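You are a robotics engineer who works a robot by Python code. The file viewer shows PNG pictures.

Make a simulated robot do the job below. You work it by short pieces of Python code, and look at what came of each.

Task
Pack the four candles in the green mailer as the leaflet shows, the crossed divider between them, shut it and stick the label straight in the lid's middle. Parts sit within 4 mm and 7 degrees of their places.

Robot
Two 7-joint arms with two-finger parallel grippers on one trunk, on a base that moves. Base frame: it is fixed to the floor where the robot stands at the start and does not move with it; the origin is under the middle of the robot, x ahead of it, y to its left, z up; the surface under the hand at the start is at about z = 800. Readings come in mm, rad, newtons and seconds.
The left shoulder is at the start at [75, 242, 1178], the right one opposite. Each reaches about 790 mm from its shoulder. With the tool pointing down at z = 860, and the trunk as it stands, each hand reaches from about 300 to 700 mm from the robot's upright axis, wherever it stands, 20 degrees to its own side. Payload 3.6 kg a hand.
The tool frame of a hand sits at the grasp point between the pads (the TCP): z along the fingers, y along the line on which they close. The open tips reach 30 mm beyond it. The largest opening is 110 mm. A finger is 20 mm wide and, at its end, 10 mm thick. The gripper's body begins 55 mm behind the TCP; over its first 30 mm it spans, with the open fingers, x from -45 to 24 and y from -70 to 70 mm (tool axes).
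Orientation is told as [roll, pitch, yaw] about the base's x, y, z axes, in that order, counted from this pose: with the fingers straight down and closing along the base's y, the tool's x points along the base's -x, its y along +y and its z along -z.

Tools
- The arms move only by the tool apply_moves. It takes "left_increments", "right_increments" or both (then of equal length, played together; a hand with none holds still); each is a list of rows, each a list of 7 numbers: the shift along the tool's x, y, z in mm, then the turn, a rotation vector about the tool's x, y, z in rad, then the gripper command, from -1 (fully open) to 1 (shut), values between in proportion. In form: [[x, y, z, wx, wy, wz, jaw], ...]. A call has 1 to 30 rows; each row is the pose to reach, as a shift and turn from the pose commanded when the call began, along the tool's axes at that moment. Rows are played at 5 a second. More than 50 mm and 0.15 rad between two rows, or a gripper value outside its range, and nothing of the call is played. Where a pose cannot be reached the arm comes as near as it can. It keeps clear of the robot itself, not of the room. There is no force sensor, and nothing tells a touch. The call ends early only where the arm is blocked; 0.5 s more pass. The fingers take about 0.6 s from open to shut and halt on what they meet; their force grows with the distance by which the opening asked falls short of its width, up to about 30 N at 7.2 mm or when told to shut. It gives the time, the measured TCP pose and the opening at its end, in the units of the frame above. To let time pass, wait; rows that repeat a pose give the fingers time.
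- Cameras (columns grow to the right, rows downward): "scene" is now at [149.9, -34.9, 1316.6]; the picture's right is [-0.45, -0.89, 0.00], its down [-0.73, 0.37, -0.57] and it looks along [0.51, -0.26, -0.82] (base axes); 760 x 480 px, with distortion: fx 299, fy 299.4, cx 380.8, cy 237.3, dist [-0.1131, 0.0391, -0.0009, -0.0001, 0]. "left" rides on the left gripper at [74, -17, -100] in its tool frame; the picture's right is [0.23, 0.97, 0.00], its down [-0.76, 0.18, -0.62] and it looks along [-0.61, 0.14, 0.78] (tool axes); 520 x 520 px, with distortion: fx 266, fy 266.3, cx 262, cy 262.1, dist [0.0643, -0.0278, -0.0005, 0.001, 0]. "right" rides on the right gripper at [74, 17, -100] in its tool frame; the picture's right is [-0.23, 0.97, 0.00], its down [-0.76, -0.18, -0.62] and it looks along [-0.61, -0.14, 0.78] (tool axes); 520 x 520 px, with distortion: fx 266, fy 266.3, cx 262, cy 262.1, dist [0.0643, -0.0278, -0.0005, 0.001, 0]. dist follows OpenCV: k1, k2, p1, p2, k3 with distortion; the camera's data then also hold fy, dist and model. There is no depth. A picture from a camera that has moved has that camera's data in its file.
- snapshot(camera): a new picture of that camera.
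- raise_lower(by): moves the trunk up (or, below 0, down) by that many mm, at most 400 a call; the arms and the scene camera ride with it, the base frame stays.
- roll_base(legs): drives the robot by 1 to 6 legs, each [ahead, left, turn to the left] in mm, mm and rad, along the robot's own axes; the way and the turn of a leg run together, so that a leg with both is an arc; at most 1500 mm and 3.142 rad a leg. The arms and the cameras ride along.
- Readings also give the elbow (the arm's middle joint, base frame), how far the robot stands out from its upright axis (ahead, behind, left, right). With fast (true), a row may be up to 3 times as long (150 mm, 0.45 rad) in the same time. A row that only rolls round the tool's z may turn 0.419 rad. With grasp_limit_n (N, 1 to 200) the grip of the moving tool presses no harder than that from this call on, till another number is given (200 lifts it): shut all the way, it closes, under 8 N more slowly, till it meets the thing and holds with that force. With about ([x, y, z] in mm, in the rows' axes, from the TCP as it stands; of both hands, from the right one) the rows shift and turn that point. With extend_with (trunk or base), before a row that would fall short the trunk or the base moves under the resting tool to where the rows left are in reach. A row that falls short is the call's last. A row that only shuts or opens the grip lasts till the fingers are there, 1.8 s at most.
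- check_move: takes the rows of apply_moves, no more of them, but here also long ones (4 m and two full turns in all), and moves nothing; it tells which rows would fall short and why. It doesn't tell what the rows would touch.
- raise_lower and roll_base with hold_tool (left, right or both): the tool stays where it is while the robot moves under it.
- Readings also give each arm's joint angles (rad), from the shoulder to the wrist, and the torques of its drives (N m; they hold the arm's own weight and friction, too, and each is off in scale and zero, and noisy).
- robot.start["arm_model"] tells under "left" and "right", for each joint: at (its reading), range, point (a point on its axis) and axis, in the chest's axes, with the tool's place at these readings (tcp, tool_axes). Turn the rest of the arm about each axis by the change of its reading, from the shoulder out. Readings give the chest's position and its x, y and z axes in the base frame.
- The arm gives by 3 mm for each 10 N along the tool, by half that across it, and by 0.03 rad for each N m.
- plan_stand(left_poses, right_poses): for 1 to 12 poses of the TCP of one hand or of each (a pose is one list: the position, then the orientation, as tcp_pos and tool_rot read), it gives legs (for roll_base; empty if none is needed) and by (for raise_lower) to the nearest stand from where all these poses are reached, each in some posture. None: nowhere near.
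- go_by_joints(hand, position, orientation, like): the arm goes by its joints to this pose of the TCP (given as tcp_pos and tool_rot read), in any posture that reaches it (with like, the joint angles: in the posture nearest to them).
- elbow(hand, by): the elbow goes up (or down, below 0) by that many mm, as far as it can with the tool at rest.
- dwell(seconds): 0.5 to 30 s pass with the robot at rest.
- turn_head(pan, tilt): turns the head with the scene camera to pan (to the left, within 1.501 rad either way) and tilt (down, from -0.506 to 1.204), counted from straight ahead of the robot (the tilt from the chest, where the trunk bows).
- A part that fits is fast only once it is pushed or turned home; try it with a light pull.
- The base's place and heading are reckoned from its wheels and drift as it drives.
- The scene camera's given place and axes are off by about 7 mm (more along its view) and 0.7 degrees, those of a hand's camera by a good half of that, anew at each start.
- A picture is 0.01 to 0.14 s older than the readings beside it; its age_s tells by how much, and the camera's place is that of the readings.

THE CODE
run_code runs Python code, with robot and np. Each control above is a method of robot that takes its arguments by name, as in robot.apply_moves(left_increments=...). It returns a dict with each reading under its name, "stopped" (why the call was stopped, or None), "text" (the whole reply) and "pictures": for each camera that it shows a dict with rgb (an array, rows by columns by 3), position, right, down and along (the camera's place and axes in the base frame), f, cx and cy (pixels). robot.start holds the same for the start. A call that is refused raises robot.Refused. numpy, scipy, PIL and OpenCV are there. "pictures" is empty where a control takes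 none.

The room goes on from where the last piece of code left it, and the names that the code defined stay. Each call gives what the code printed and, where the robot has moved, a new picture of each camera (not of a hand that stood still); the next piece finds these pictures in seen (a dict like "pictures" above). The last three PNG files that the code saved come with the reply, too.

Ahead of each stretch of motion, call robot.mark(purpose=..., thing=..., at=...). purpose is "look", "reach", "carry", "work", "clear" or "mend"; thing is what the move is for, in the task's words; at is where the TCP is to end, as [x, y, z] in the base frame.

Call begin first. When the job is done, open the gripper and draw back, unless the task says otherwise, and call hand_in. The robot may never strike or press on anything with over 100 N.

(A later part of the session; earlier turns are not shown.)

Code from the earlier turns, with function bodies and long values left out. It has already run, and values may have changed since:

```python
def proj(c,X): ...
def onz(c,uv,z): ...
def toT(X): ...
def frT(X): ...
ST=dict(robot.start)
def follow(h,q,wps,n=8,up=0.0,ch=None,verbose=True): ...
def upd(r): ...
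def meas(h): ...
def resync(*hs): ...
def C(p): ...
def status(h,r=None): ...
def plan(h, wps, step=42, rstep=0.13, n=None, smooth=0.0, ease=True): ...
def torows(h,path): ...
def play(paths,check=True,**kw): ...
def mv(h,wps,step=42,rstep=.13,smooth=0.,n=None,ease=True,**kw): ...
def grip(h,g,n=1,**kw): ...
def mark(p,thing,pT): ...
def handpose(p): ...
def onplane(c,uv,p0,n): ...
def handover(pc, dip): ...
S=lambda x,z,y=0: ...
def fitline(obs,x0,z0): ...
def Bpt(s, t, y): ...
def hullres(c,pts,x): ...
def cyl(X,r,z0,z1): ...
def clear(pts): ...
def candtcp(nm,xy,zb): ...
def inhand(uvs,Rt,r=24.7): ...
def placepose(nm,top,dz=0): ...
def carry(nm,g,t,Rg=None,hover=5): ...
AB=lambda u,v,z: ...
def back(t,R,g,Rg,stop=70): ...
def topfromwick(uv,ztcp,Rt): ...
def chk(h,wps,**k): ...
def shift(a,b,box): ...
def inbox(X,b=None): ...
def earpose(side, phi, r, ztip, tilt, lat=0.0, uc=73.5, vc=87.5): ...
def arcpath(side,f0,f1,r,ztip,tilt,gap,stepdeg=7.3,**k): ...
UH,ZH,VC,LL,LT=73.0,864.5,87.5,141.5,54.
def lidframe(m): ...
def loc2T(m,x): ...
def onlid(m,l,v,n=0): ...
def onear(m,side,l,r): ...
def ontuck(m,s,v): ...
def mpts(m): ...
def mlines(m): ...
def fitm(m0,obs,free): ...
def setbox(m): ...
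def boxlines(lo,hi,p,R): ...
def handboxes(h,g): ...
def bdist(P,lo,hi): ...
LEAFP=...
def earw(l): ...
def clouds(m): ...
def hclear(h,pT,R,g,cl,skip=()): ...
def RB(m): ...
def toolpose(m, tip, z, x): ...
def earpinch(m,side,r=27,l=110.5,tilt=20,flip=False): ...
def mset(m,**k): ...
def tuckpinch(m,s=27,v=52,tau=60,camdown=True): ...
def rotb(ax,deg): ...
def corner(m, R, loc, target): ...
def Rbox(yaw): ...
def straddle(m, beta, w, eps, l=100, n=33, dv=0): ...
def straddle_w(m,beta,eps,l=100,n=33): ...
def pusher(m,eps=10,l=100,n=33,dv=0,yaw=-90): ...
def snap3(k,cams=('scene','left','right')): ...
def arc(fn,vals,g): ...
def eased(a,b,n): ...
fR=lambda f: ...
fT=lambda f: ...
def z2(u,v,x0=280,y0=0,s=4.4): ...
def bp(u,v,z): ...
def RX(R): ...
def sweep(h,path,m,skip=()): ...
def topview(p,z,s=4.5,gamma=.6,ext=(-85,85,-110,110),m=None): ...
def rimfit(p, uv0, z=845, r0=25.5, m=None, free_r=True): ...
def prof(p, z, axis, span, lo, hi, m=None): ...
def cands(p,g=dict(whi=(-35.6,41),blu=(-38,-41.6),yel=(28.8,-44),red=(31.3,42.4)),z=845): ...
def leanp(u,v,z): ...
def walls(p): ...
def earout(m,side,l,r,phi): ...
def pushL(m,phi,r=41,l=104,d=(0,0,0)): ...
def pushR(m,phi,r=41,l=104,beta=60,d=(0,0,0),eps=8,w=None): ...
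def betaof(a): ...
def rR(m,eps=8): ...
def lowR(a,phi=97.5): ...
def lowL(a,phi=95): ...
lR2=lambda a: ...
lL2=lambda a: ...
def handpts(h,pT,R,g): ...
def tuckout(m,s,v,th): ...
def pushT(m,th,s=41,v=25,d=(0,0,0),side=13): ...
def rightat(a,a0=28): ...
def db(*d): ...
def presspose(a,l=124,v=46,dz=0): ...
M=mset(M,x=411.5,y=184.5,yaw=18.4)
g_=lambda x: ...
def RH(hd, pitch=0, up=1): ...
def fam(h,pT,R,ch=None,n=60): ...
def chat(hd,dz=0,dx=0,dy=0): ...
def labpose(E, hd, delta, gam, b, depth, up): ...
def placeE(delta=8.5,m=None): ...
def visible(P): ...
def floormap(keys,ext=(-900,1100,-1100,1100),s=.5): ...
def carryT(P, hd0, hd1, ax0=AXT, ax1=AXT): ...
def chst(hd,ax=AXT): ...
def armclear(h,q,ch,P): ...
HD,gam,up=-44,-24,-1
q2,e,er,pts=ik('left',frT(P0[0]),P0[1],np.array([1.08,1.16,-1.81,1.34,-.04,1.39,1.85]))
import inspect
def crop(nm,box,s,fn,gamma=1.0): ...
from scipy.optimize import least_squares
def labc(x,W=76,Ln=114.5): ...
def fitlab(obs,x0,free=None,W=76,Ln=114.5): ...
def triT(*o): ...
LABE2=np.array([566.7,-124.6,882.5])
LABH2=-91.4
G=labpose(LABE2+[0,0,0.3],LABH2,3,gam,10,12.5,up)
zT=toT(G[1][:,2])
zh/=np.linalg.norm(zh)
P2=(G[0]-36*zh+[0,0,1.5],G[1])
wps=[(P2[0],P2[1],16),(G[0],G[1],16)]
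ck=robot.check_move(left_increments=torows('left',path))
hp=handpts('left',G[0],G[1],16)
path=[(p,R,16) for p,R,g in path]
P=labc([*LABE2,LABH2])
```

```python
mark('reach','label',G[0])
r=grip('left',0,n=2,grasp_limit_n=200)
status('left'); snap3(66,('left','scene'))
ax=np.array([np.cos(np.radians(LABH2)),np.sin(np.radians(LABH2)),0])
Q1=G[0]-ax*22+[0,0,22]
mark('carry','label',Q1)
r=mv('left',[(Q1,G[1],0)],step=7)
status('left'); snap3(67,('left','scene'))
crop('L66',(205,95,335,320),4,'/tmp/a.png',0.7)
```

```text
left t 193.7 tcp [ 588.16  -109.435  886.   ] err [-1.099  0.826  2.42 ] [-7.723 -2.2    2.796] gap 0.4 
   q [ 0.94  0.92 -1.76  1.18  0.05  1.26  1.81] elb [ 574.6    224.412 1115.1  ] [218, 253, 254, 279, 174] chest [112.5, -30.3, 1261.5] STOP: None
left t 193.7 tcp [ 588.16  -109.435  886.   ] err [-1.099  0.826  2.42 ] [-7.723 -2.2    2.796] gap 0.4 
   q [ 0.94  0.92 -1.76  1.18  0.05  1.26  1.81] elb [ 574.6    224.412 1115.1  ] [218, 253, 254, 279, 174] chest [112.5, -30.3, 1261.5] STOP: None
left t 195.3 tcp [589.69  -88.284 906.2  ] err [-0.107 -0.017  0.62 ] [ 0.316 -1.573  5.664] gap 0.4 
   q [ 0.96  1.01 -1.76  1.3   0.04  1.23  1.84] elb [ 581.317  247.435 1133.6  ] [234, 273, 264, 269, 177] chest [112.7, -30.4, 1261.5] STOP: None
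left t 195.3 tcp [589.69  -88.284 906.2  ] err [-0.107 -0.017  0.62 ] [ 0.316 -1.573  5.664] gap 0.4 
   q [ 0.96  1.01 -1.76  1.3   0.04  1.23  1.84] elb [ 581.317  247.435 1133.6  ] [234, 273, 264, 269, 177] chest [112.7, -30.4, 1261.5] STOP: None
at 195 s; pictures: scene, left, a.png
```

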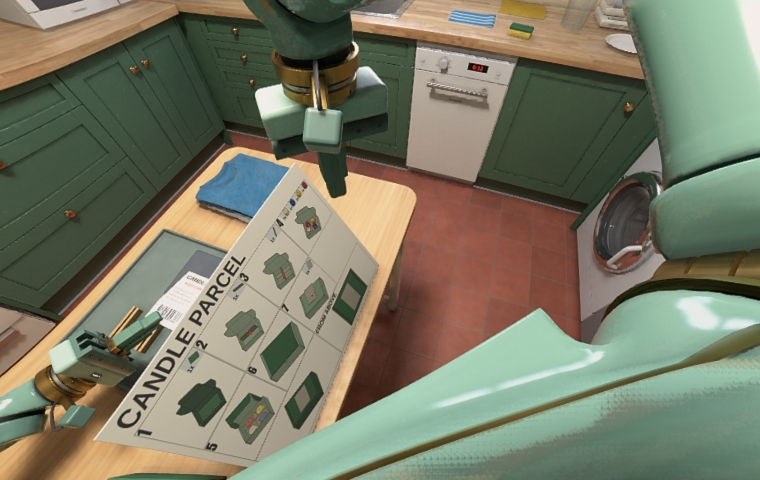

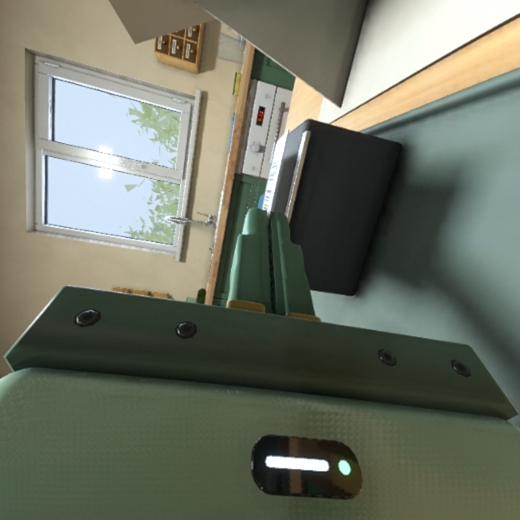

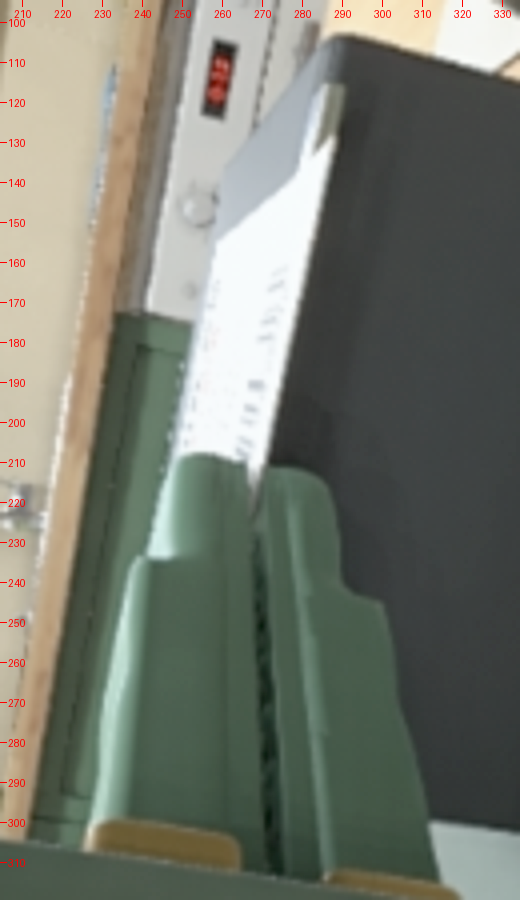

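```python
crop('L67',(245,105,325,245),7,'/tmp/a.png',0.8)
crop('S67',(125,245,230,350),9,'/tmp/b.png',0.8)
```

```text
at 195 s; pictures: a.png, b.png
```

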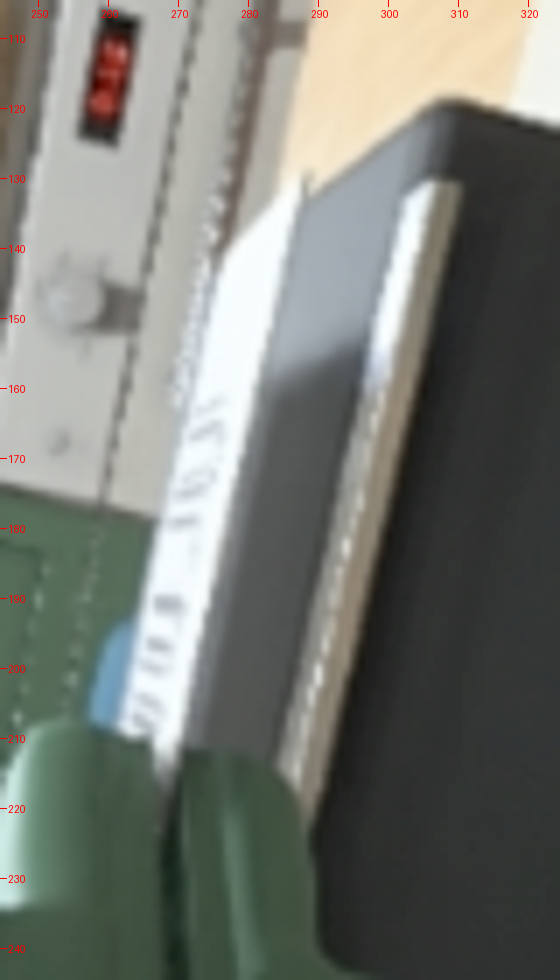

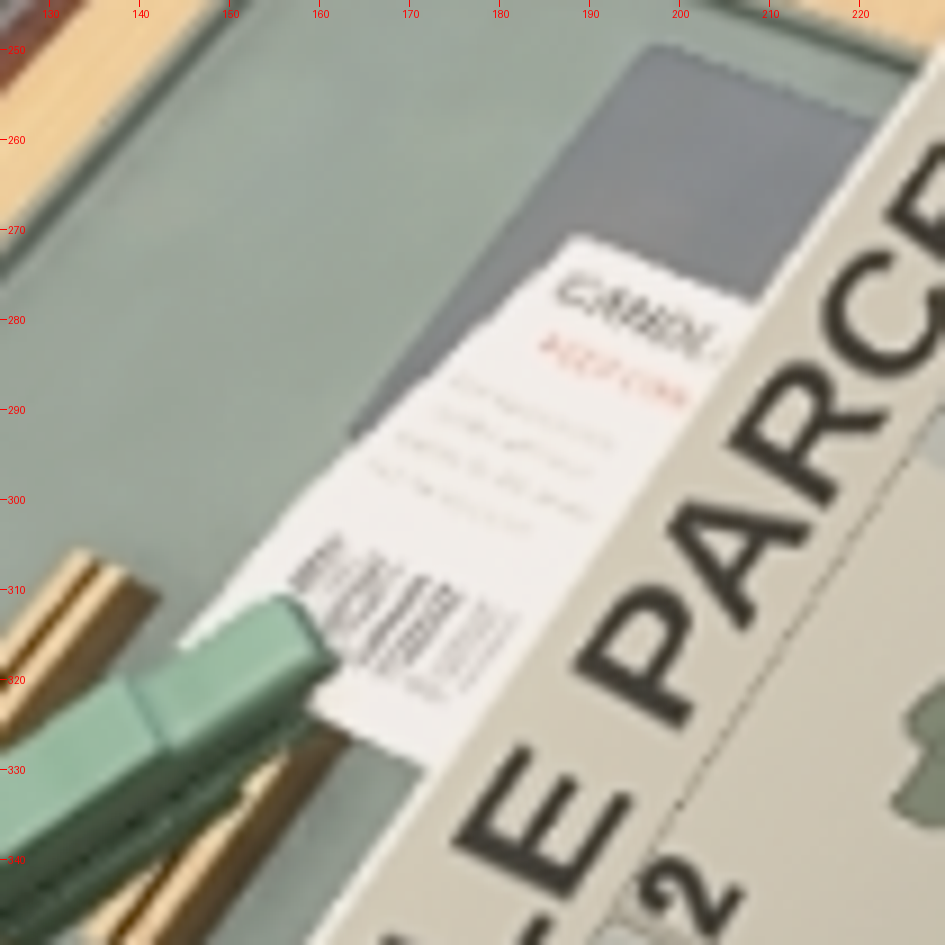

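```python
for z in (882.3,886,890,895,900): print(z,toT(onz(C('S67'),(188.4,270.6),z)), toT(onz(C('S67'),(195.8,261.2),882.3)))
print('fL edge pts')
for uv in [(143.8,316.3),(150,308.6),(158,299.5),(164,293.8),(176,282.3)]:
    print(uv,[toT(onz(C('S67'),uv,z))[:2] for z in (895,900,905)])
print(toT(onz(C('L67'),(288,129),905)))
```

```text
882.3 [ 603.76  -215.841  882.3  ] [ 602.721 -239.448  882.3  ]
886 [ 600.522 -214.778  886.   ] [ 602.721 -239.448  882.3  ]
890 [ 597.021 -213.628  890.   ] [ 602.721 -239.448  882.3  ]
895 [ 592.646 -212.191  895.   ] [ 602.721 -239.448  882.3  ]
900 [ 588.271 -210.754  900.   ] [ 602.721 -239.448  882.3  ]
fL edge pts
(143.8, 316.3) [array([ 613.273, -105.204]), array([ 608.692, -104.831]), array([ 604.112, -104.458])]
(150, 308.6) [array([ 612.503, -121.18 ]), array([ 607.93 , -120.647]), array([ 603.357, -120.115])]
(158, 299.5) [array([ 610.262, -141.095]), array([ 605.711, -140.365]), array([ 601.16 , -139.635])]
(164, 293.8) [array([ 606.915, -154.562]), array([ 602.398, -153.698]), array([ 597.881, -152.833])]
(176, 282.3) [array([ 600.156, -182.487]), array([ 595.706, -181.345]), array([ 591.256, -180.204])]
[529.814 -99.096 905.   ]
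at 195 s; pictures: none, as the robot has not moved
```

```python
Q2=G[0]-ax*70+[0,0,105]
mark('carry','label',Q2)
r=mv('left',[(Q2,G[1],0)],step=18)
status('left'); snap3(68)
crop('L68',(235,95,375,255),6,'/tmp/a.png',0.8)
crop('S68',(70,270,200,400),7,'/tmp/b.png',0.8)
```

```text
left t 197.0 tcp [590.511 -39.973 987.1  ] err [-0.458  0.308 -1.48 ] [ 0.316 -1.573  5.664] gap 0.4 
   q [ 1.07  1.31 -1.75  1.63 -0.01  1.15  1.97] elb [ 570.467  319.009 1195.8  ] [268, 323, 277, 242, 187] chest [112.7, -30.4, 1261.5] STOP: None
left t 197.0 tcp [590.511 -39.973 987.1  ] err [-0.458  0.308 -1.48 ] [ 0.316 -1.573  5.664] gap 0.4 
   q [ 1.07  1.31 -1.75  1.63 -0.01  1.15  1.97] elb [ 570.467  319.009 1195.8  ] [268, 323, 277, 242, 187] chest [112.7, -30.4, 1261.5] STOP: None
at 197 s; pictures: scene, left, a.png, b.png
```

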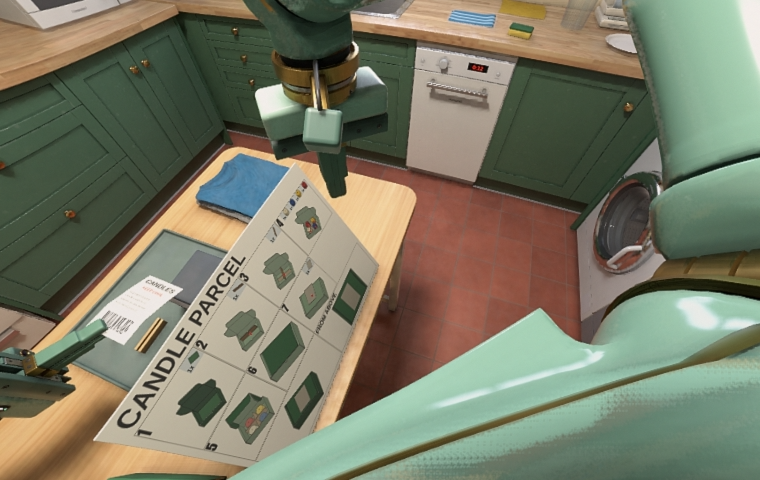

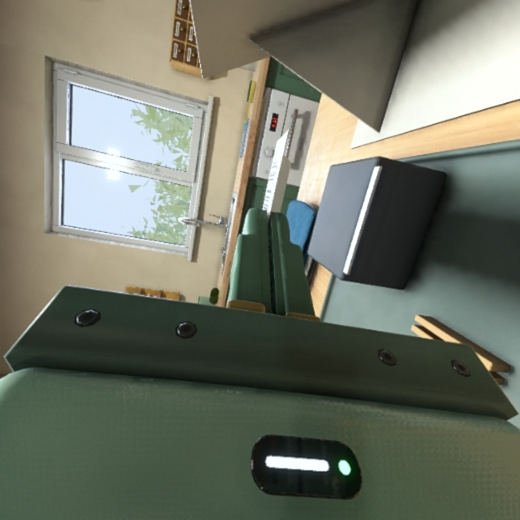

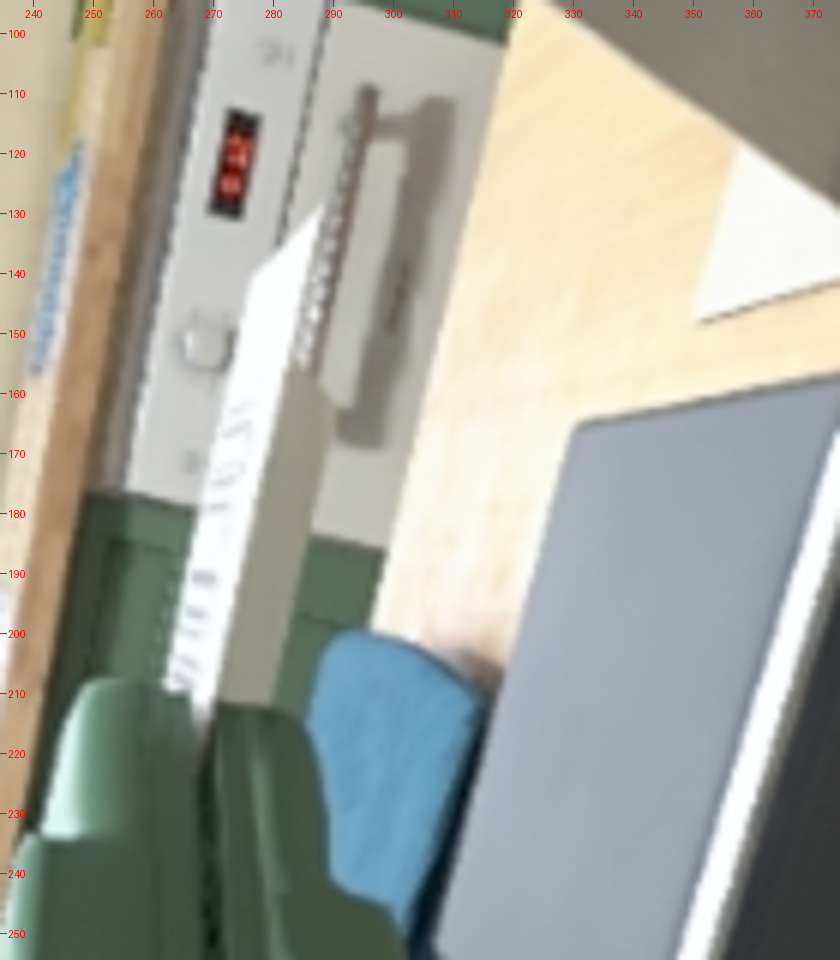

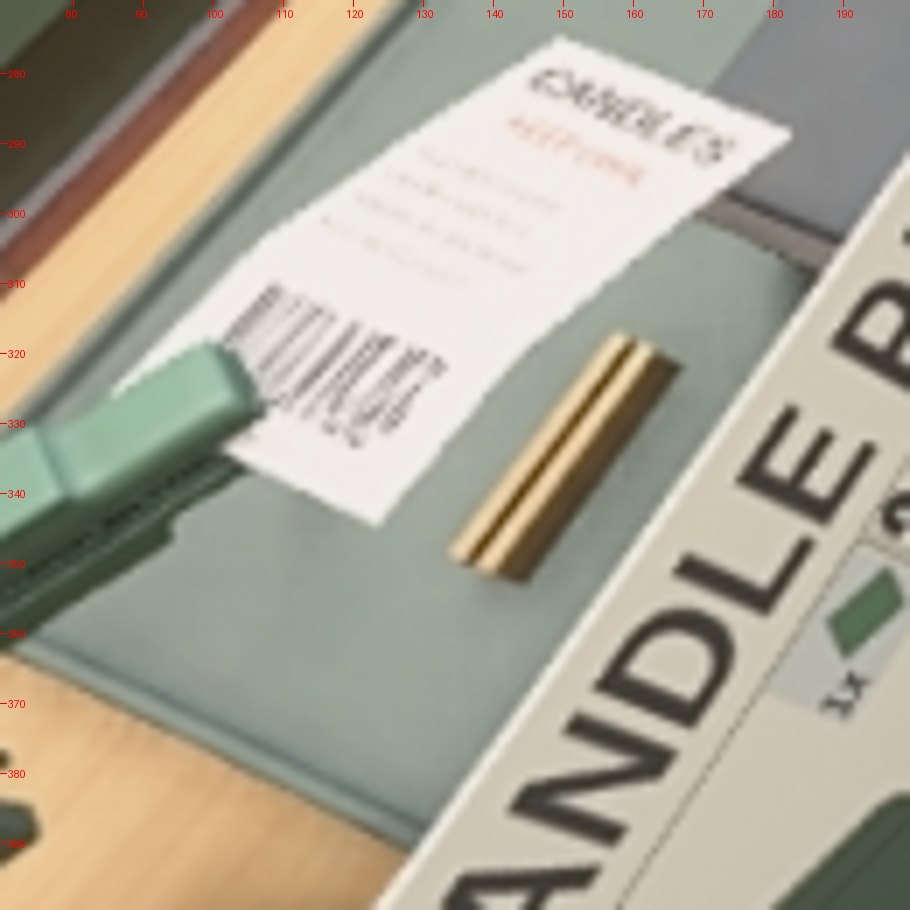

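```python
def chain(x,L1=38.17,W=76,Ln=114.5):
    # x: E(3), heading, pitch(nose down +), roll, th1, th2
    E=np.array(x[:3]); h=np.radians(x[3]); pit=np.radians(x[4]); rol=np.radians(x[5])
    a=np.array([np.cos(h)*np.cos(pit),np.sin(h)*np.cos(pit),-np.sin(pit)]); l=np.array([-np.sin(h),np.cos(h),0.]); n=np.cross(a,l); l=l*np.cos(rol)+n*np.sin(rol); n=np.cross(a,l)
    t1=np.radians(x[6]); t2=t1+np.radians(x[7]); L2=(Ln-L1)/2
    K1=E+a*L1; K2=K1+L2*(a*np.cos(t1)-n*np.sin(t1)); F=K2+L2*(a*np.cos(t2)-n*np.sin(t2))
    d={}
    for k,p in dict(n=E,k=K1,j=K2,f=F).items(): d[k+'L']=p+l*W/2; d[k+'R']=p-l*W/2; d[k]=p
    return d
obs=[('S68','nR',(123,344.7),1),('S68','fL',(149.3,274.6),1),('S68','fR',(182.7,288.5),1),('S68','kR',(142.5,321.5),.3),('S68','kL',(107,304),.3),
     ('L68','nR',(287.8,128.3),1),('L68','kR',(276.5,139.7),1),('L68','fR',(290.5,162.5),1)]
lin=[('S68','nL','kL',(86,325)),('S68','nL','nR',(101.5,334)),('L68','nL','nR',(270,212)),('L68','kL','kR',(261.5,207)),('L68','fL','fR',(279.5,211))]
def dline(c,A,B,uv):
    pts=proj(c,np.array([frT(A+(B-A)*t) for t in np.linspace(0,1,21)])); d=np.linalg.norm(pts-np.array(uv),axis=1); i=min(max(d.argmin(),1),19)
    t=pts[i+1]-pts[i-1]; t/=np.linalg.norm(t); e=np.array(uv)-pts[i]; return t[0]*e[1]-t[1]*e[0]
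def f(x):
    P=chain(x[:8],L1=x[8])
    return np.concatenate([w*(proj(C(n),frT(P[k]))-np.array(uv)) for n,k,uv,w in obs]+[[dline(C(n),P[a],P[b],uv) for n,a,b,uv in lin]])
s=least_squares(f,[568,-54,986,-91.4,3,0,15,3,38]); print(s.x,s.fun)
P=chain(s.x[:8],L1=s.x[8]); print({k:P[k] for k in 'nkjf'})
pm,Rm=meas('left')[:2]; print(pm,Rm)
```

```text
[566.945 -55.934 986.928 -91.344   1.695   0.38   11.214  17.301  35.49 ] [-0.064 -0.59  -0.307 -0.396 -0.102 -0.331 -0.382  0.036 -0.824  0.206  0.446 -0.546 -0.589  0.632  0.321 -0.687  0.725  0.09   0.032 -0.554 -0.167]
{'n': array([566.945, -55.934, 986.928]), 'k': array([566.113, -91.398, 985.878]), 'j': array([ 565.262, -129.895,  977.053]), 'f': array([ 564.586, -164.029,  957.175])}
[ 523.2 -276.7  987.1] [[-0.655  0.024 -0.755]
 [ 0.755  0.047 -0.654]
 [ 0.02  -0.999 -0.049]]
at 197 s; pictures: none, as the robot has not moved
```

```python
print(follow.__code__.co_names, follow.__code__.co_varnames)
AXn=toT([*ST['robot x, y, heading'][:2],0]); HDn=24+np.degrees(ST['robot x, y, heading'][2]); print(AXn,HDn)
ql=np.array(ST['left_joint angles']); qr=np.array(ST['right_joint angles'])
curL=(toT(meas('left')[0]),meas('left')[1]); curR=(toT(meas('right')[0]),meas('right')[1])
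def Epl(delta,h,L1=38.):
    # near-end point for far part lying at its final place
    dl=np.radians(delta); hk=max(h-L1*np.sin(dl),0)
    u=-57.25+L1*(1-np.cos(dl))+38*(1-np.sqrt(1-(hk/38)**2))
    return loc2T(M,np.array([u,0,863+h])) 
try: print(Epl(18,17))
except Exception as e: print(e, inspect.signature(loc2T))
print(placeE(8.5))
st=(np.array([-60,-30,0.]),20)
PLa=labpose(placeE(8.5),M[2],18,gam,10,12.5,up)
cl=carryT(curL,HDn,st[1],AXn,st[0]); print(cl)
out=follow('left',ql,[cl,PLa],ch=chst(st[1],st[0])); print(out)
```

```text
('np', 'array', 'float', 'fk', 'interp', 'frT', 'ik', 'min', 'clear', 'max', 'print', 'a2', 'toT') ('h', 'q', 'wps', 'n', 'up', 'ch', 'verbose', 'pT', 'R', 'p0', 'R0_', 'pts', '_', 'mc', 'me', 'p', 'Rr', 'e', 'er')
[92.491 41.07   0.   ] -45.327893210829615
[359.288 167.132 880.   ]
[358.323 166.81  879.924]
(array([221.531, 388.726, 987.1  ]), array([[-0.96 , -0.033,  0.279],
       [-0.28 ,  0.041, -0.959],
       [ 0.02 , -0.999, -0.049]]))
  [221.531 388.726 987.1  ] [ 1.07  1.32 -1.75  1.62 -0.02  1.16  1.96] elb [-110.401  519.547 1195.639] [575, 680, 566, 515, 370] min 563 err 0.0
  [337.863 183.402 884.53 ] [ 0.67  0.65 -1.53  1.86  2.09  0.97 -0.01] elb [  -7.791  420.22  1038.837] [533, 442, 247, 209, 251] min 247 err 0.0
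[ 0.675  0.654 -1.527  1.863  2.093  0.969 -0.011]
at 197 s; pictures: none, as the robot has not moved
```

```python
rngL=np.array(ST['arm_model']['left']['range'])
def marg(q): return np.min(np.minimum(q-rngL[:,0],rngL[:,1]-q))
PLa=labpose(Epl(18,17),M[2],18,gam,10,12.5,up)
for sx,sy,hd in [(-60,-30,20),(-40,-30,12),(-40,-10,10),(-60,0,10),(-30,0,5),(-70,-50,15),(-20,-40,20),(0,-20,15),(-60,20,0)]:
    a=np.array([sx,sy,0.]); ch=chst(hd,a)
    print('STAND',sx,sy,hd)
    cl=carryT(curL,HDn,hd,AXn,a)
    q=follow('left',ql,[cl,(PLa[0]+[0,0,60],PLa[1]),PLa],ch=ch,verbose=False); 
    q=follow('left',q,[PLa],ch=ch)
    cr=carryT(curR,HDn,hd,AXn,a)
    PINa=corner(M,rotb('y',-25)@Rbox(90),(0,0,30),(42,0,864))
    PINb=corner(M,rotb('y',-25)@Rbox(90),(0,0,30),(-45,0,864))
    q=follow('right',qr,[cr,(PINa[0]+[0,0,150],PINa[1]),PINa],ch=ch,verbose=False)
    q=follow('right',q,[PINa,PINb],ch=ch); print('   leaf',armclear('right',q,ch,LEAFP))
```

```text
STAND -60 -30 20
  [338.828 183.724 884.606] [ 0.78  0.65 -1.65  1.86  2.08  1.04  0.05] elb [  10.123  426.095 1052.261] [531, 441, 247, 209, 251] min 247 err 0.0
  [439.322 193.755 891.189] [ 1.29 -0.03 -1.7   1.13  1.25 -1.42  0.22] elb [ 332.844 -107.735 1144.775] [122, 81, 72, 150, 65] min 72 err 0.0
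  [356.77  166.294 891.189] [ 1.28  0.05 -1.77  1.51  1.24 -1.63  0.58] elb [ 341.161 -132.031 1138.308] [111, 94, 94, 147, 143] min 75 err 0.0
   leaf [107, 89, 89, 143]
STAND -40 -30 12
  [338.828 183.724 884.606] [ 0.67  0.81 -1.63  1.99  1.94  1.2   0.05] elb [  47.287  442.709 1060.589] [511, 437, 247, 209, 251] min 247 err 0.0
  [439.322 193.755 891.189] [ 1.28 -0.23 -1.74  0.98  1.26 -1.37  0.13] elb [ 311.239 -104.155 1145.921] [139, 93, 81, 150, 65] min 81 err 0.0
  [356.77  166.294 891.189] [ 1.28 -0.13 -1.81  1.41  1.24 -1.59  0.52] elb [ 325.16  -134.562 1140.243] [124, 104, 104, 147, 147] min 83 err 0.0
   leaf [120, 99, 99, 143]
STAND -40 -10 10
  [338.828 183.724 884.606] [ 0.64  0.78 -1.63  2.01  1.92  1.28 -0.01] elb [  62.06   452.828 1052.7  ] [511, 435, 247, 209, 251] min 247 err 0.0
  [439.322 193.755 891.189] [ 1.28 -0.2  -1.73  1.05  1.24 -1.39  0.13] elb [ 312.127 -105.047 1143.49 ] [136, 91, 80, 150, 65] min 80 err 0.0
  [356.77  166.294 891.189] [ 1.27 -0.1  -1.81  1.47  1.23 -1.6   0.51] elb [ 323.25  -135.8   1136.803] [123, 104, 104, 147, 147] min 83 err 0.0
   leaf [119, 99, 99, 143]
STAND -60 0 10
  [338.828 183.724 884.606] [ 0.68  0.73 -1.62  1.96  1.97  1.26 -0.02] elb [  57.387  452.515 1049.323] [520, 436, 247, 209, 251] min 247 err 0.0
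  [439.322 193.755 891.189] [ 1.28 -0.18 -1.71  1.01  1.24 -1.35  0.06] elb [ 295.394 -101.384 1143.504] [150, 100, 87, 150, 65] min 87 err 0.0
  [356.77  166.294 891.189] [ 1.27 -0.06 -1.78  1.45  1.22 -1.57  0.44] elb [ 307.598 -137.804 1136.645] [136, 113, 113, 147, 147] min 89 err 0.0
   leaf [132, 108, 108, 143]
STAND -30 0 5
  [338.828 183.724 884.606] [ 0.58  0.83 -1.63  2.07  1.83  1.41 -0.03] elb [  92.585  462.089 1053.722] [496, 430, 247, 209, 251] min 247 err 0.0
  [439.322 193.755 891.189] [ 1.27 -0.28 -1.75  1.01  1.24 -1.37  0.09] elb [ 301.729 -103.014 1143.105] [145, 97, 84, 150, 65] min 84 err 0.0
  [356.77  166.294 891.189] [ 1.27 -0.16 -1.83  1.45  1.22 -1.58  0.47] elb [ 314.074 -137.16  1136.418] [130, 109, 109, 147, 147] min 87 err 0.0
   leaf [126, 104, 104, 143]
STAND -70 -50 15
  [338.828 183.724 884.606] [ 0.77  0.77 -1.64  1.89  2.04  1.06  0.12] elb [  17.767  422.898 1067.095] [525, 440, 247, 209, 251] min 247 err 0.0
  [439.322 193.755 891.189] [ 1.29 -0.27 -1.72  0.77  1.29 -1.29 -0.01] elb [ 278.439  -94.495 1150.012] [168, 113, 95, 150, 65] min 95 err 0.0
  [356.77  166.294 891.189] [ 1.3  -0.12 -1.8   1.29  1.26 -1.52  0.43] elb [ 302.913 -135.571 1146.08 ] [145, 119, 119, 147, 147] min 97 err 0.0
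   leaf [141, 114, 114, 143]
STAND -20 -40 20
  [338.828 183.724 884.606] [ 0.7   0.75 -1.65  1.96  1.99  1.07  0.04] elb [  18.128  430.229 1054.235] [518, 441, 247, 209, 251] min 247 err 0.0
  [439.322 193.755 891.189] [ 1.29 -0.06 -1.74  1.21  1.25 -1.49  0.36] elb [ 368.157 -109.536 1144.13 ] [100, 65, 59, 150, 65] min 59 err 0.0
  [356.77  166.294 891.189] [ 1.28 -0.01 -1.81  1.55  1.26 -1.7   0.71] elb [ 372.369 -123.425 1137.443] [92, 77, 77, 147, 131] min 62 err 0.0
   leaf [87, 71, 71, 143]
STAND 0 -20 15
  [338.828 183.724 884.606] [ 0.6   0.79 -1.64  2.05  1.88  1.23 -0.01] elb [  51.261  449.881 1049.458] [503, 437, 247, 209, 251] min 247 err 0.0
  [439.322 193.755 891.189] [ 1.28 -0.11 -1.76  1.27  1.24 -1.51  0.38] elb [ 373.258 -110.137 1141.54 ] [95, 62, 56, 150, 65] min 56 err 0.0
  [356.77  166.294 891.189] [ 1.27 -0.07 -1.83  1.59  1.25 -1.72  0.72] elb [ 376.021 -123.044 1134.107] [88, 73, 73, 147, 129] min 59 err 0.0
   leaf [82, 68, 68, 143]
STAND -60 20 0
  [338.828 183.724 884.606] [ 0.6   0.82 -1.61  2.04  1.85  1.48 -0.05] elb [ 108.319  465.863 1053.069] [500, 426, 247, 209, 251] min 247 err 0.0
  [439.322 193.755 891.189] [ 1.26 -0.37 -1.73  0.82  1.25 -1.26 -0.14] elb [ 249.659  -85.02  1145.19 ] [190, 129, 105, 150, 65] min 105 err 0.0
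  [356.77  166.294 891.189] [ 1.27 -0.19 -1.81  1.35  1.21 -1.49  0.29] elb [ 269.301 -138.38  1138.53 ] [169, 136, 132, 147, 147] min 106 err 0.0
   leaf [166, 131, 125, 143]
at 197 s; pictures: none, as the robot has not moved
```

```python
def rot2(a): return np.array([[np.cos(a),-np.sin(a)],[np.sin(a),np.cos(a)]])
tgt=np.array([-60,-15.]); hd1=14; th=np.radians(hd1-HDn)
d=rot2(-np.radians(HDn))@(tgt-AXn[:2]); v=rot2(-th/2)@d/(np.sin(th/2)/(th/2)); print(v,th)
labpts=np.array([P[k] for k in ('nL','nR','kL','kR','jL','jR','fL','fR')])
hl=handpts('left',curL[0],curL[1],0); hr=handpts('right',curR[0],curR[1],0)
from scipy.spatial import cKDTree
LT=cKDTree(LEAFP)
for mode in ('arc','line'):
    o=[]
    for t in np.linspace(0,1,11):
        a=th*t
        dd=(rot2(a/2)@v*t*(np.sinc(a/2/np.pi))) if mode=='arc' else v*t
        pos=AXn[:2]+rot2(np.radians(HDn))@dd
        def mvp(X): 
            Y=X.copy(); Y[:,:2]=(rot2(a)@(X[:,:2]-AXn[:2]).T).T+pos; return Y
        o.append([LT.query(mvp(X))[0].min().round() for X in (labpts,hl,hr)])
    print(mode,pos,np.array(o).T)
a=np.array([*pos,0.]); ch=chst(hd1,a)
q=follow('left',ql,[carryT(curL,HDn,hd1,AXn,a),(PLa[0]+[0,0,60],PLa[1]),PLa],ch=ch)
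q=follow('right',qr,[carryT(curR,HDn,hd1,AXn,a),(PINa[0]+[0,0,150],PINa[1]),PINa],ch=ch)
```

```text
[-137.762  -99.548] 1.0354670748005672
arc [-60. -15.] [[130. 122. 111. 105. 108. 113. 125. 144. 169. 198. 229.]
 [135. 143. 140. 138. 149. 171. 199. 230. 263. 295. 326.]
 [144. 130. 119. 110. 104. 100.  99.  99. 101. 105. 110.]]
line [-75.155  69.052] [[130. 122. 111. 108. 113. 128. 148. 182. 222. 267. 314.]
 [135. 144. 141. 142. 160. 190. 229. 273. 318. 364. 411.]
 [144. 130. 118. 110. 104. 100.  99. 101. 106. 112. 124.]]
  [248.603 456.056 987.1  ] [ 1.07  1.32 -1.75  1.62 -0.02  1.16  1.96] elb [ -67.837  620.857 1195.639] [608, 732, 625, 573, 387] min 608 err 0.0
  [338.828 183.724 944.606] [ 0.78  0.5  -1.6   2.02  2.13  1.42 -0.33] elb [  67.858  477.316 1036.147] [540, 444, 268, 227, 239] min 268 err 0.0
  [338.828 183.724 884.606] [ 0.71  0.46 -1.64  1.82  2.03  1.31 -0.14] elb [  57.478  463.573 1020.455] [530, 435, 247, 209, 251] min 247 err 0.0
  [ 306.246   57.157 1164.8  ] [ 2.08  0.56 -1.71  2.07  2.48 -1.79  2.09] elb [ 318.798 -231.815 1369.581] [326, 326, 320, 270, 282] min 320 err 0.0
  [ 439.322  193.755 1041.189] [ 1.52  0.22 -1.54  1.59  1.55 -1.75  0.28] elb [ 344.16  -120.411 1216.878] [176, 164, 164, 188, 123] min 164 err 0.0
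  [439.322 193.755 891.189] [ 1.26  0.17 -1.65  1.38  1.19 -1.44  0.16] elb [ 319.393 -108.69  1134.792] [125, 83, 75, 150, 65] min 75 err 0.0
at 197 s; pictures: none, as the robot has not moved
```

```python
cl=carryT(curL,HDn,hd1,AXn,np.array([*tgt,0.]))
mark('carry','label',cl[0])
r=robot.roll_base(legs=[[float(v[0]),float(v[1]),float(th)]])
upd(r); resync('left','right')
print(r['stopped'], r['robot x, y, heading'], toT([*r['robot x, y, heading'][:2],0]), 24+np.degrees(r['robot x, y, heading'][2]))
status('left');status('right')
CUR=3
snap3(69)
```

```text
None [-66.3, 6.5, -0.164] [-63.212 -21.029   0.   ] 14.603492159854499
left t 199.9 tcp [256.739 373.846 989.3  ] err [0. 0. 0.] [0. 0. 0.] gap 0.4 
   q [ 1.07  1.31 -1.75  1.63 -0.01  1.15  1.97] elb [ -62.787  540.052 1195.6  ] [569, 662, 546, 494, 330] chest [-33.2, 5.8, 1260.9] STOP: None
right t 199.9 tcp [ 317.9    -23.642 1165.9  ] err [0. 0. 0.] [0. 0. 0.] gap 0.0 
   q [ 2.08  0.57 -1.71  2.07  2.48 -1.8   2.09] elb [ 333.663 -310.315 1369.8  ] [322, 324, 317, 265, 295] chest [-33.2, 5.8, 1260.9] STOP: None
at 200 s; pictures: scene, right, left
```

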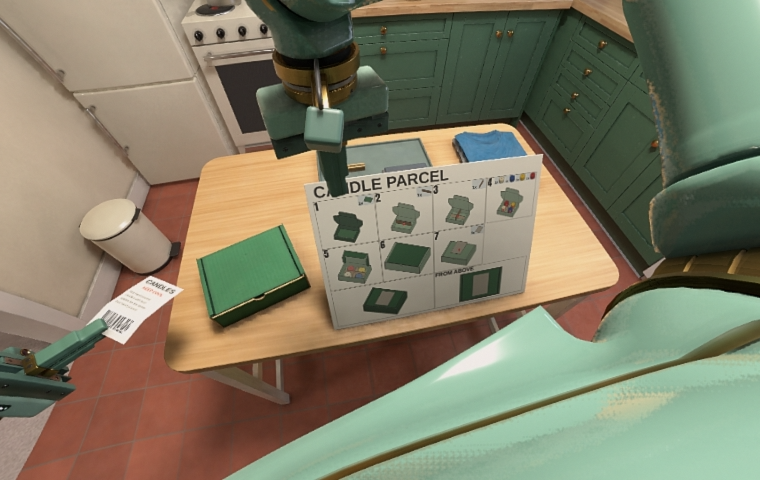

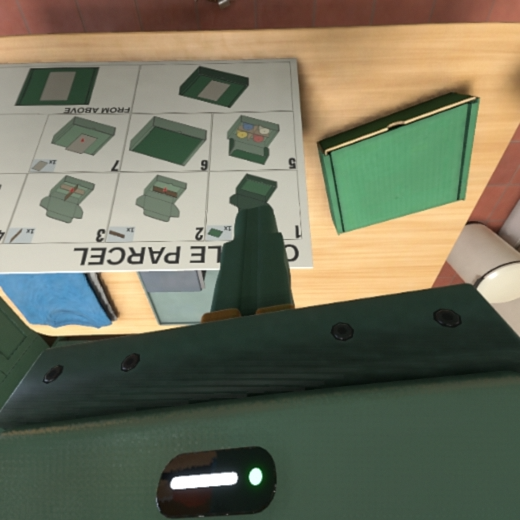

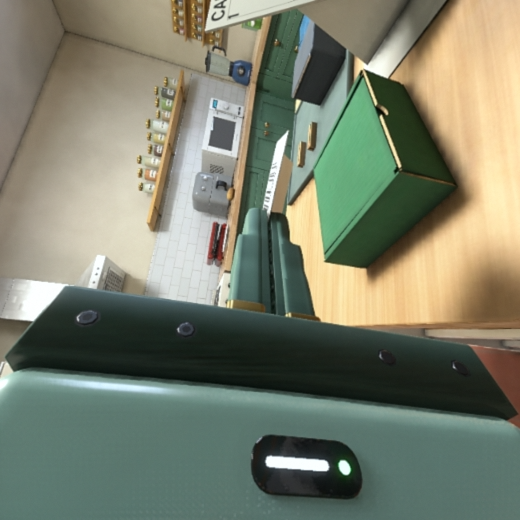

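```python
M=mset(M,lid=0,tk=90); print(M)
pts=mpts(M); 
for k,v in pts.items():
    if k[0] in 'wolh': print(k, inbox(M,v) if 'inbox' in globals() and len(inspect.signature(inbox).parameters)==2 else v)
crop('S69',(188,215,320,335),8,'/tmp/a.png',0.8)
crop('R69',(308,82,490,242),6,'/tmp/b.png',0.8)
crop('L69',(300,60,465,278),5,'/tmp/c.png',0.7)
```

```text
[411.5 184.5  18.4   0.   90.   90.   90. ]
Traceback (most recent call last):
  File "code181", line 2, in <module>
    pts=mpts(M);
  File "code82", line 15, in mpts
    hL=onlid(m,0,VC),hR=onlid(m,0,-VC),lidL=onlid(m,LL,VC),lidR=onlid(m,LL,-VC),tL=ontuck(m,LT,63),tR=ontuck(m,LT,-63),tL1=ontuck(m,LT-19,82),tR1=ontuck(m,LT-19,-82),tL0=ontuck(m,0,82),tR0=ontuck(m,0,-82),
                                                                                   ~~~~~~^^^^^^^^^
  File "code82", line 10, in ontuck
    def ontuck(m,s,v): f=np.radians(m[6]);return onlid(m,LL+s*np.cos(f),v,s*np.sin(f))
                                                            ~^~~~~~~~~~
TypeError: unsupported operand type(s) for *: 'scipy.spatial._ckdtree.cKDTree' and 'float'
at 200 s; pictures: none, as the robot has not moved
```

```python
LEAFT=LT; LT=48.
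pts=mpts(M)
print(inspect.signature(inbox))
def tobox(X,m=None):
    m=M if m is None else m
    X=np.array(X,float); o=X.copy(); o[...,:2]=(X[...,:2]-m[:2])@rot2(np.radians(m[2])); return o
for k,vv in pts.items():
    if k[0] in 'wolh': print(k, tobox(vv), proj(C('S69'),frT(vv)))
print(LL,VC)
crop('S69',(188,215,320,335),8,'/tmp/a.png',0.8)
crop('R69',(308,82,490,242),6,'/tmp/b.png',0.8)
crop('L69',(300,60,465,278),5,'/tmp/c.png',0.7)
```

```text
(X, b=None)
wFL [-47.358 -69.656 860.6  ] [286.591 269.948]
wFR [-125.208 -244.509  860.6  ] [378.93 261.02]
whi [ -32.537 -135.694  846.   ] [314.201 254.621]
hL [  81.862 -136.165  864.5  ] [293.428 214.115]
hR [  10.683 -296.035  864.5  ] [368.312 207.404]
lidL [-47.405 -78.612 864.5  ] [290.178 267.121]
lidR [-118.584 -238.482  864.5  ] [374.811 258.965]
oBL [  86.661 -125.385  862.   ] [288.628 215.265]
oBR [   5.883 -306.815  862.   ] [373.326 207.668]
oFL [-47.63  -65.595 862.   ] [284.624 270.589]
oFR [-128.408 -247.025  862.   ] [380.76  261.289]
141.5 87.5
at 200 s; pictures: a.png, b.png, c.png
```

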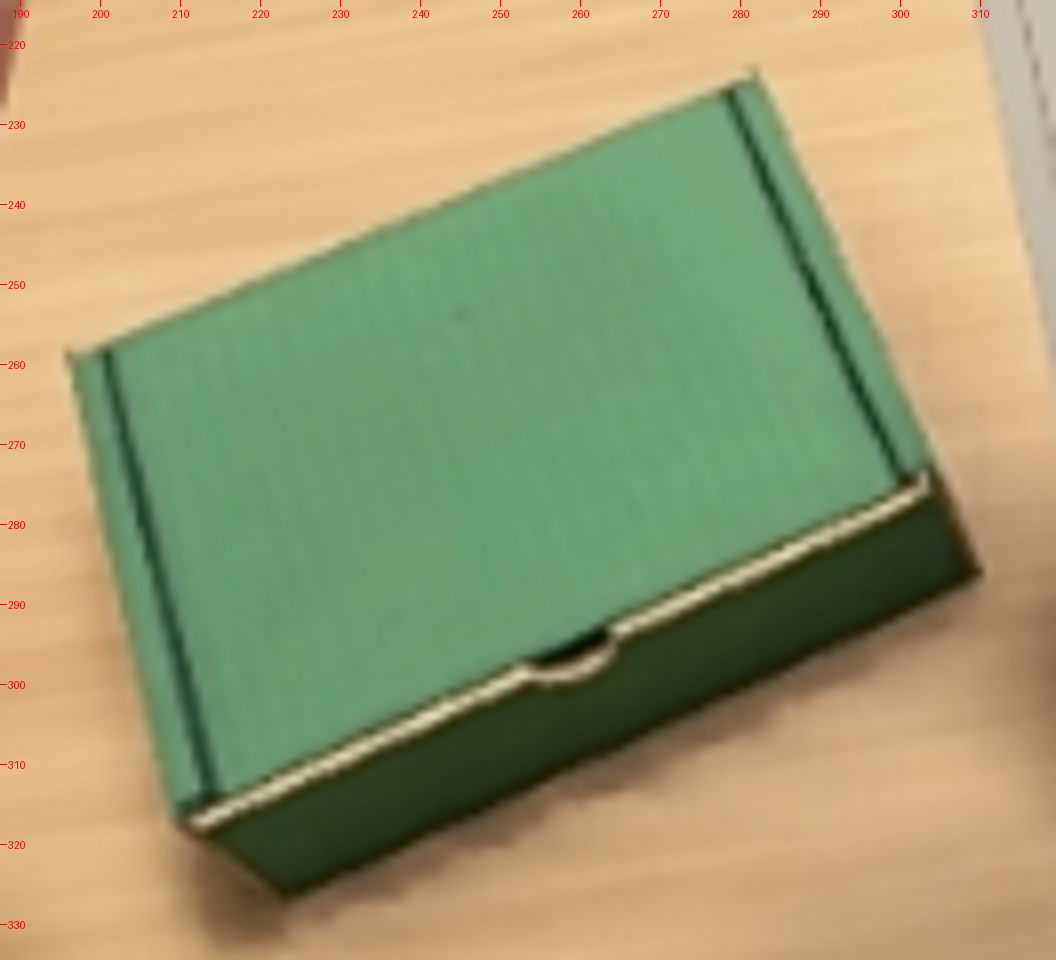

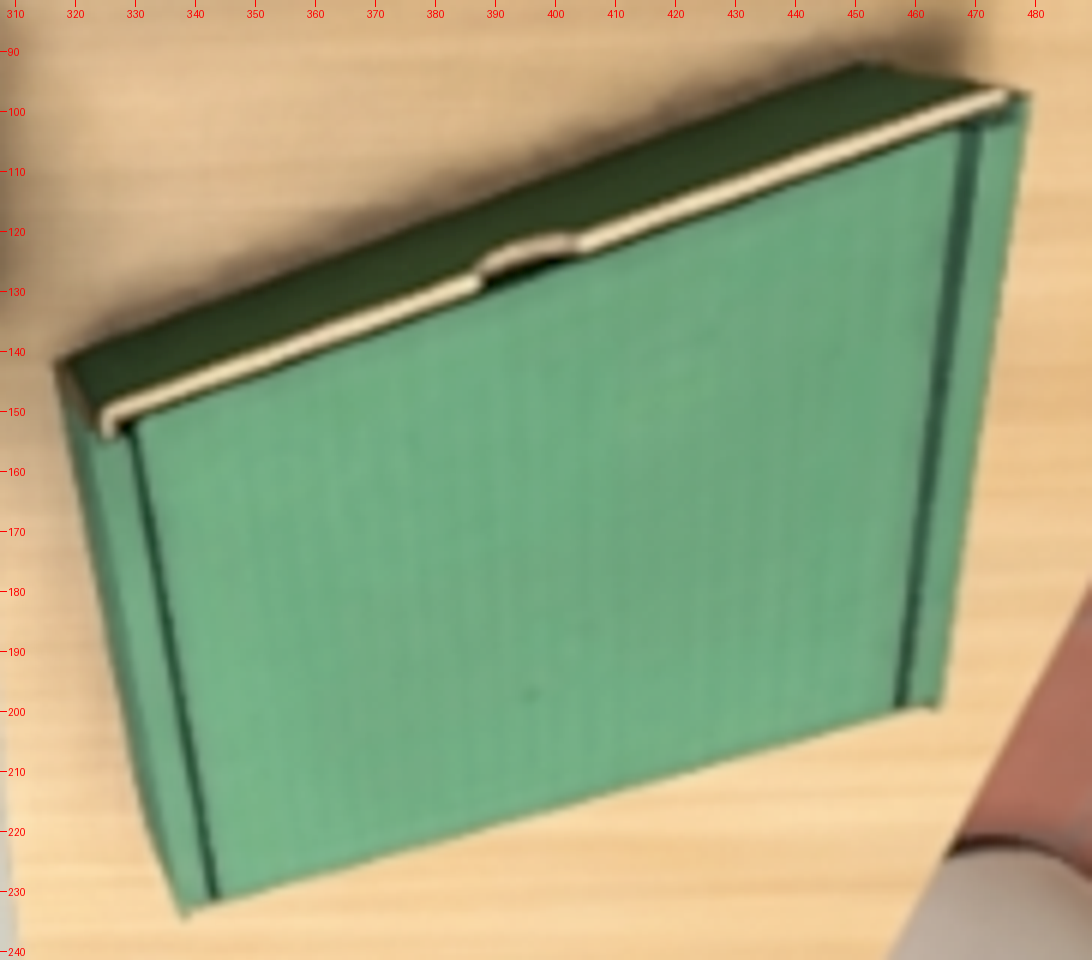

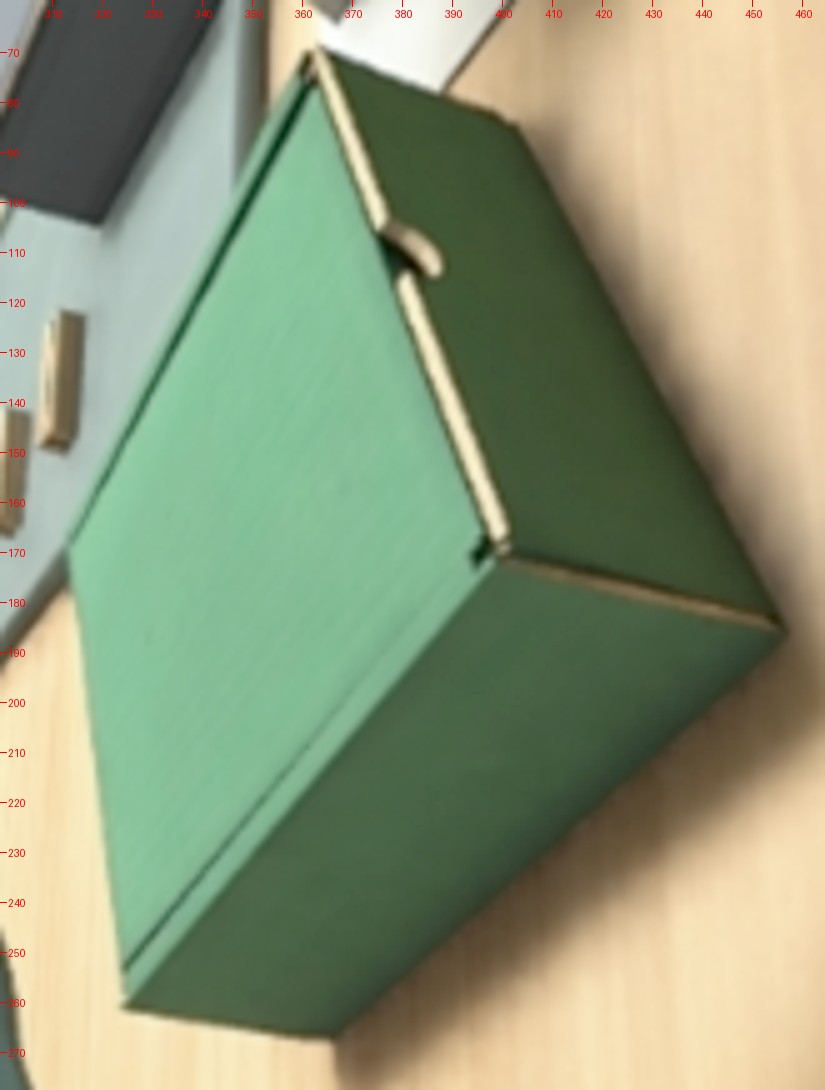

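```python
O={'oBL':[('S69',(195.8,258.3)),('R69',(464,200.3)),('L69',(324,261.3))],
'oBR':[('S69',(281.7,222.6)),('R69',(338.2,234.8))],
'oFL':[('S69',(209.3,316.8)),('R69',(479.3,96.6)),('L69',(400,170.5))],
'lidL':[('S69',(214.6,313.2)),('R69',(467.6,102.2))],
'lidR':[('S69',(299.8,275)),('R69',(330.4,152.2)),('L69',(362.5,76))],
'hL':[('S69',(201.3,257.8)),('R69',(456.5,199.6)),('L69',(324,253))],
'hR':[('S69',(278,226)),('R69',(344,231.3))],
'speck':[('S69',(245,253.5)),('R69',(396,197))],
'bFL':[('S69',(223.5,327)),('R69',(451.5,91.7)),('L69',(457,185.5))],
'bFR':[('S69',(310.3,286.3)),('R69',(316.2,142)),('L69',(402.5,84.5))]}
for k,o in O.items():
    X,res=triT(*o); print(k,X,tobox(X),res)
for k,vv in mpts(M).items():
    if k[0] in 'wolh': print(k, tobox(toT(vv)))
for cams in (['S69'],['R69'],['L69'],['S69','R69','L69']):
    def ff(x):
        m=M.copy(); m[:3]=x[:3]; p=mpts(m)
        return np.concatenate([proj(C(n),p[k]+[0,0,x[3]])-np.array(uv) for k,o in O.items() if k in p for n,uv in o if n in cams]+[[x[3]*0.3]])
    s=least_squares(ff,[*M[:3],0]); print(cams,s.x,np.abs(s.fun).max())
```

```text
oBL [456.56  299.04  862.705] [ 78.91   94.461 862.705] [array([-0.2, -0.1]), array([-0.4, -0.3]), array([-0.2,  0.1])]
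oBR [513.133 109.054 864.005] [  72.623 -103.669  864.005] [array([-0., -0.]), array([-0., -0.])]
oFL [312.873 254.929 863.072] [-71.354  97.96  863.072] [array([0.1, 0.7]), array([-0.5,  0.3]), array([-1.5,  0.7])]
lidL [318.339 243.47  864.821] [-69.785  85.361 864.821] [array([0.5, 0.2]), array([0.7, 0.4])]
lidR [370.331  76.904 862.066] [-73.027 -89.1   862.066] [array([ 0., -0.]), array([-0.1, -0.4]), array([-0.3,  0.4])]
hL [455.205 287.03  863.014] [ 73.834  83.493 863.014] [array([-0.4, -0.1]), array([-0.3,  0.1]), array([ 0.3, -0.3])]
hR [507.792 118.771 861.113] [ 70.622 -92.763 861.113] [array([-0.2, -0.1]), array([-0.2, -0.1])]
speck [444.482 189.654 865.038] [ 32.923  -5.52  865.038] [array([0., 0.]), array([0., 0.])]
bFL [314.748 254.465 801.362] [-69.721  96.928 801.362] [array([0. , 0.2]), array([-0.2, -0.3]), array([-1. ,  0.6])]
bFR [372.511  66.579 801.772] [-74.217 -99.586 801.772] [array([ 0.1, -0.1]), array([ 0.1, -0.3]), array([-0.2,  0.3])]
wFL [-72.1  95.7 860.6]
wFR [-72.1 -95.7 860.6]
whi [-31.7  41.4 846. ]
hL [ 73.   87.5 864.5]
hR [ 73.  -87.5 864.5]
lidL [-68.5  87.5 864.5]
lidR [-68.5 -87.5 864.5]
oBL [ 73.   99.3 862. ]
oBR [ 73.  -99.3 862. ]
oFL [-74.   99.3 862. ]
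oFR [-74.  -99.3 862. ]
['S69'] [411.589 181.142  16.698   0.397] 1.3237143849992208
['R69'] [410.861 180.215  16.95    1.997] 2.67072757130569
['L69'] [408.763 183.302  16.502   1.221] 1.8630510611608315
['S69', 'R69', 'L69'] [411.283 181.375  16.73    0.074] 2.732712236597081
at 200 s; pictures: none, as the robot has not moved
```

```python
Mold=M.copy(); M[:3]=[411.3,181.3,16.8]
crop('S69',(78,268,192,352),9,'/tmp/a.png',1.0)
crop('L69',(250,120,305,222),10,'/tmp/b.png',1.3)
```

```text
at 200 s; pictures: a.png, b.png
```

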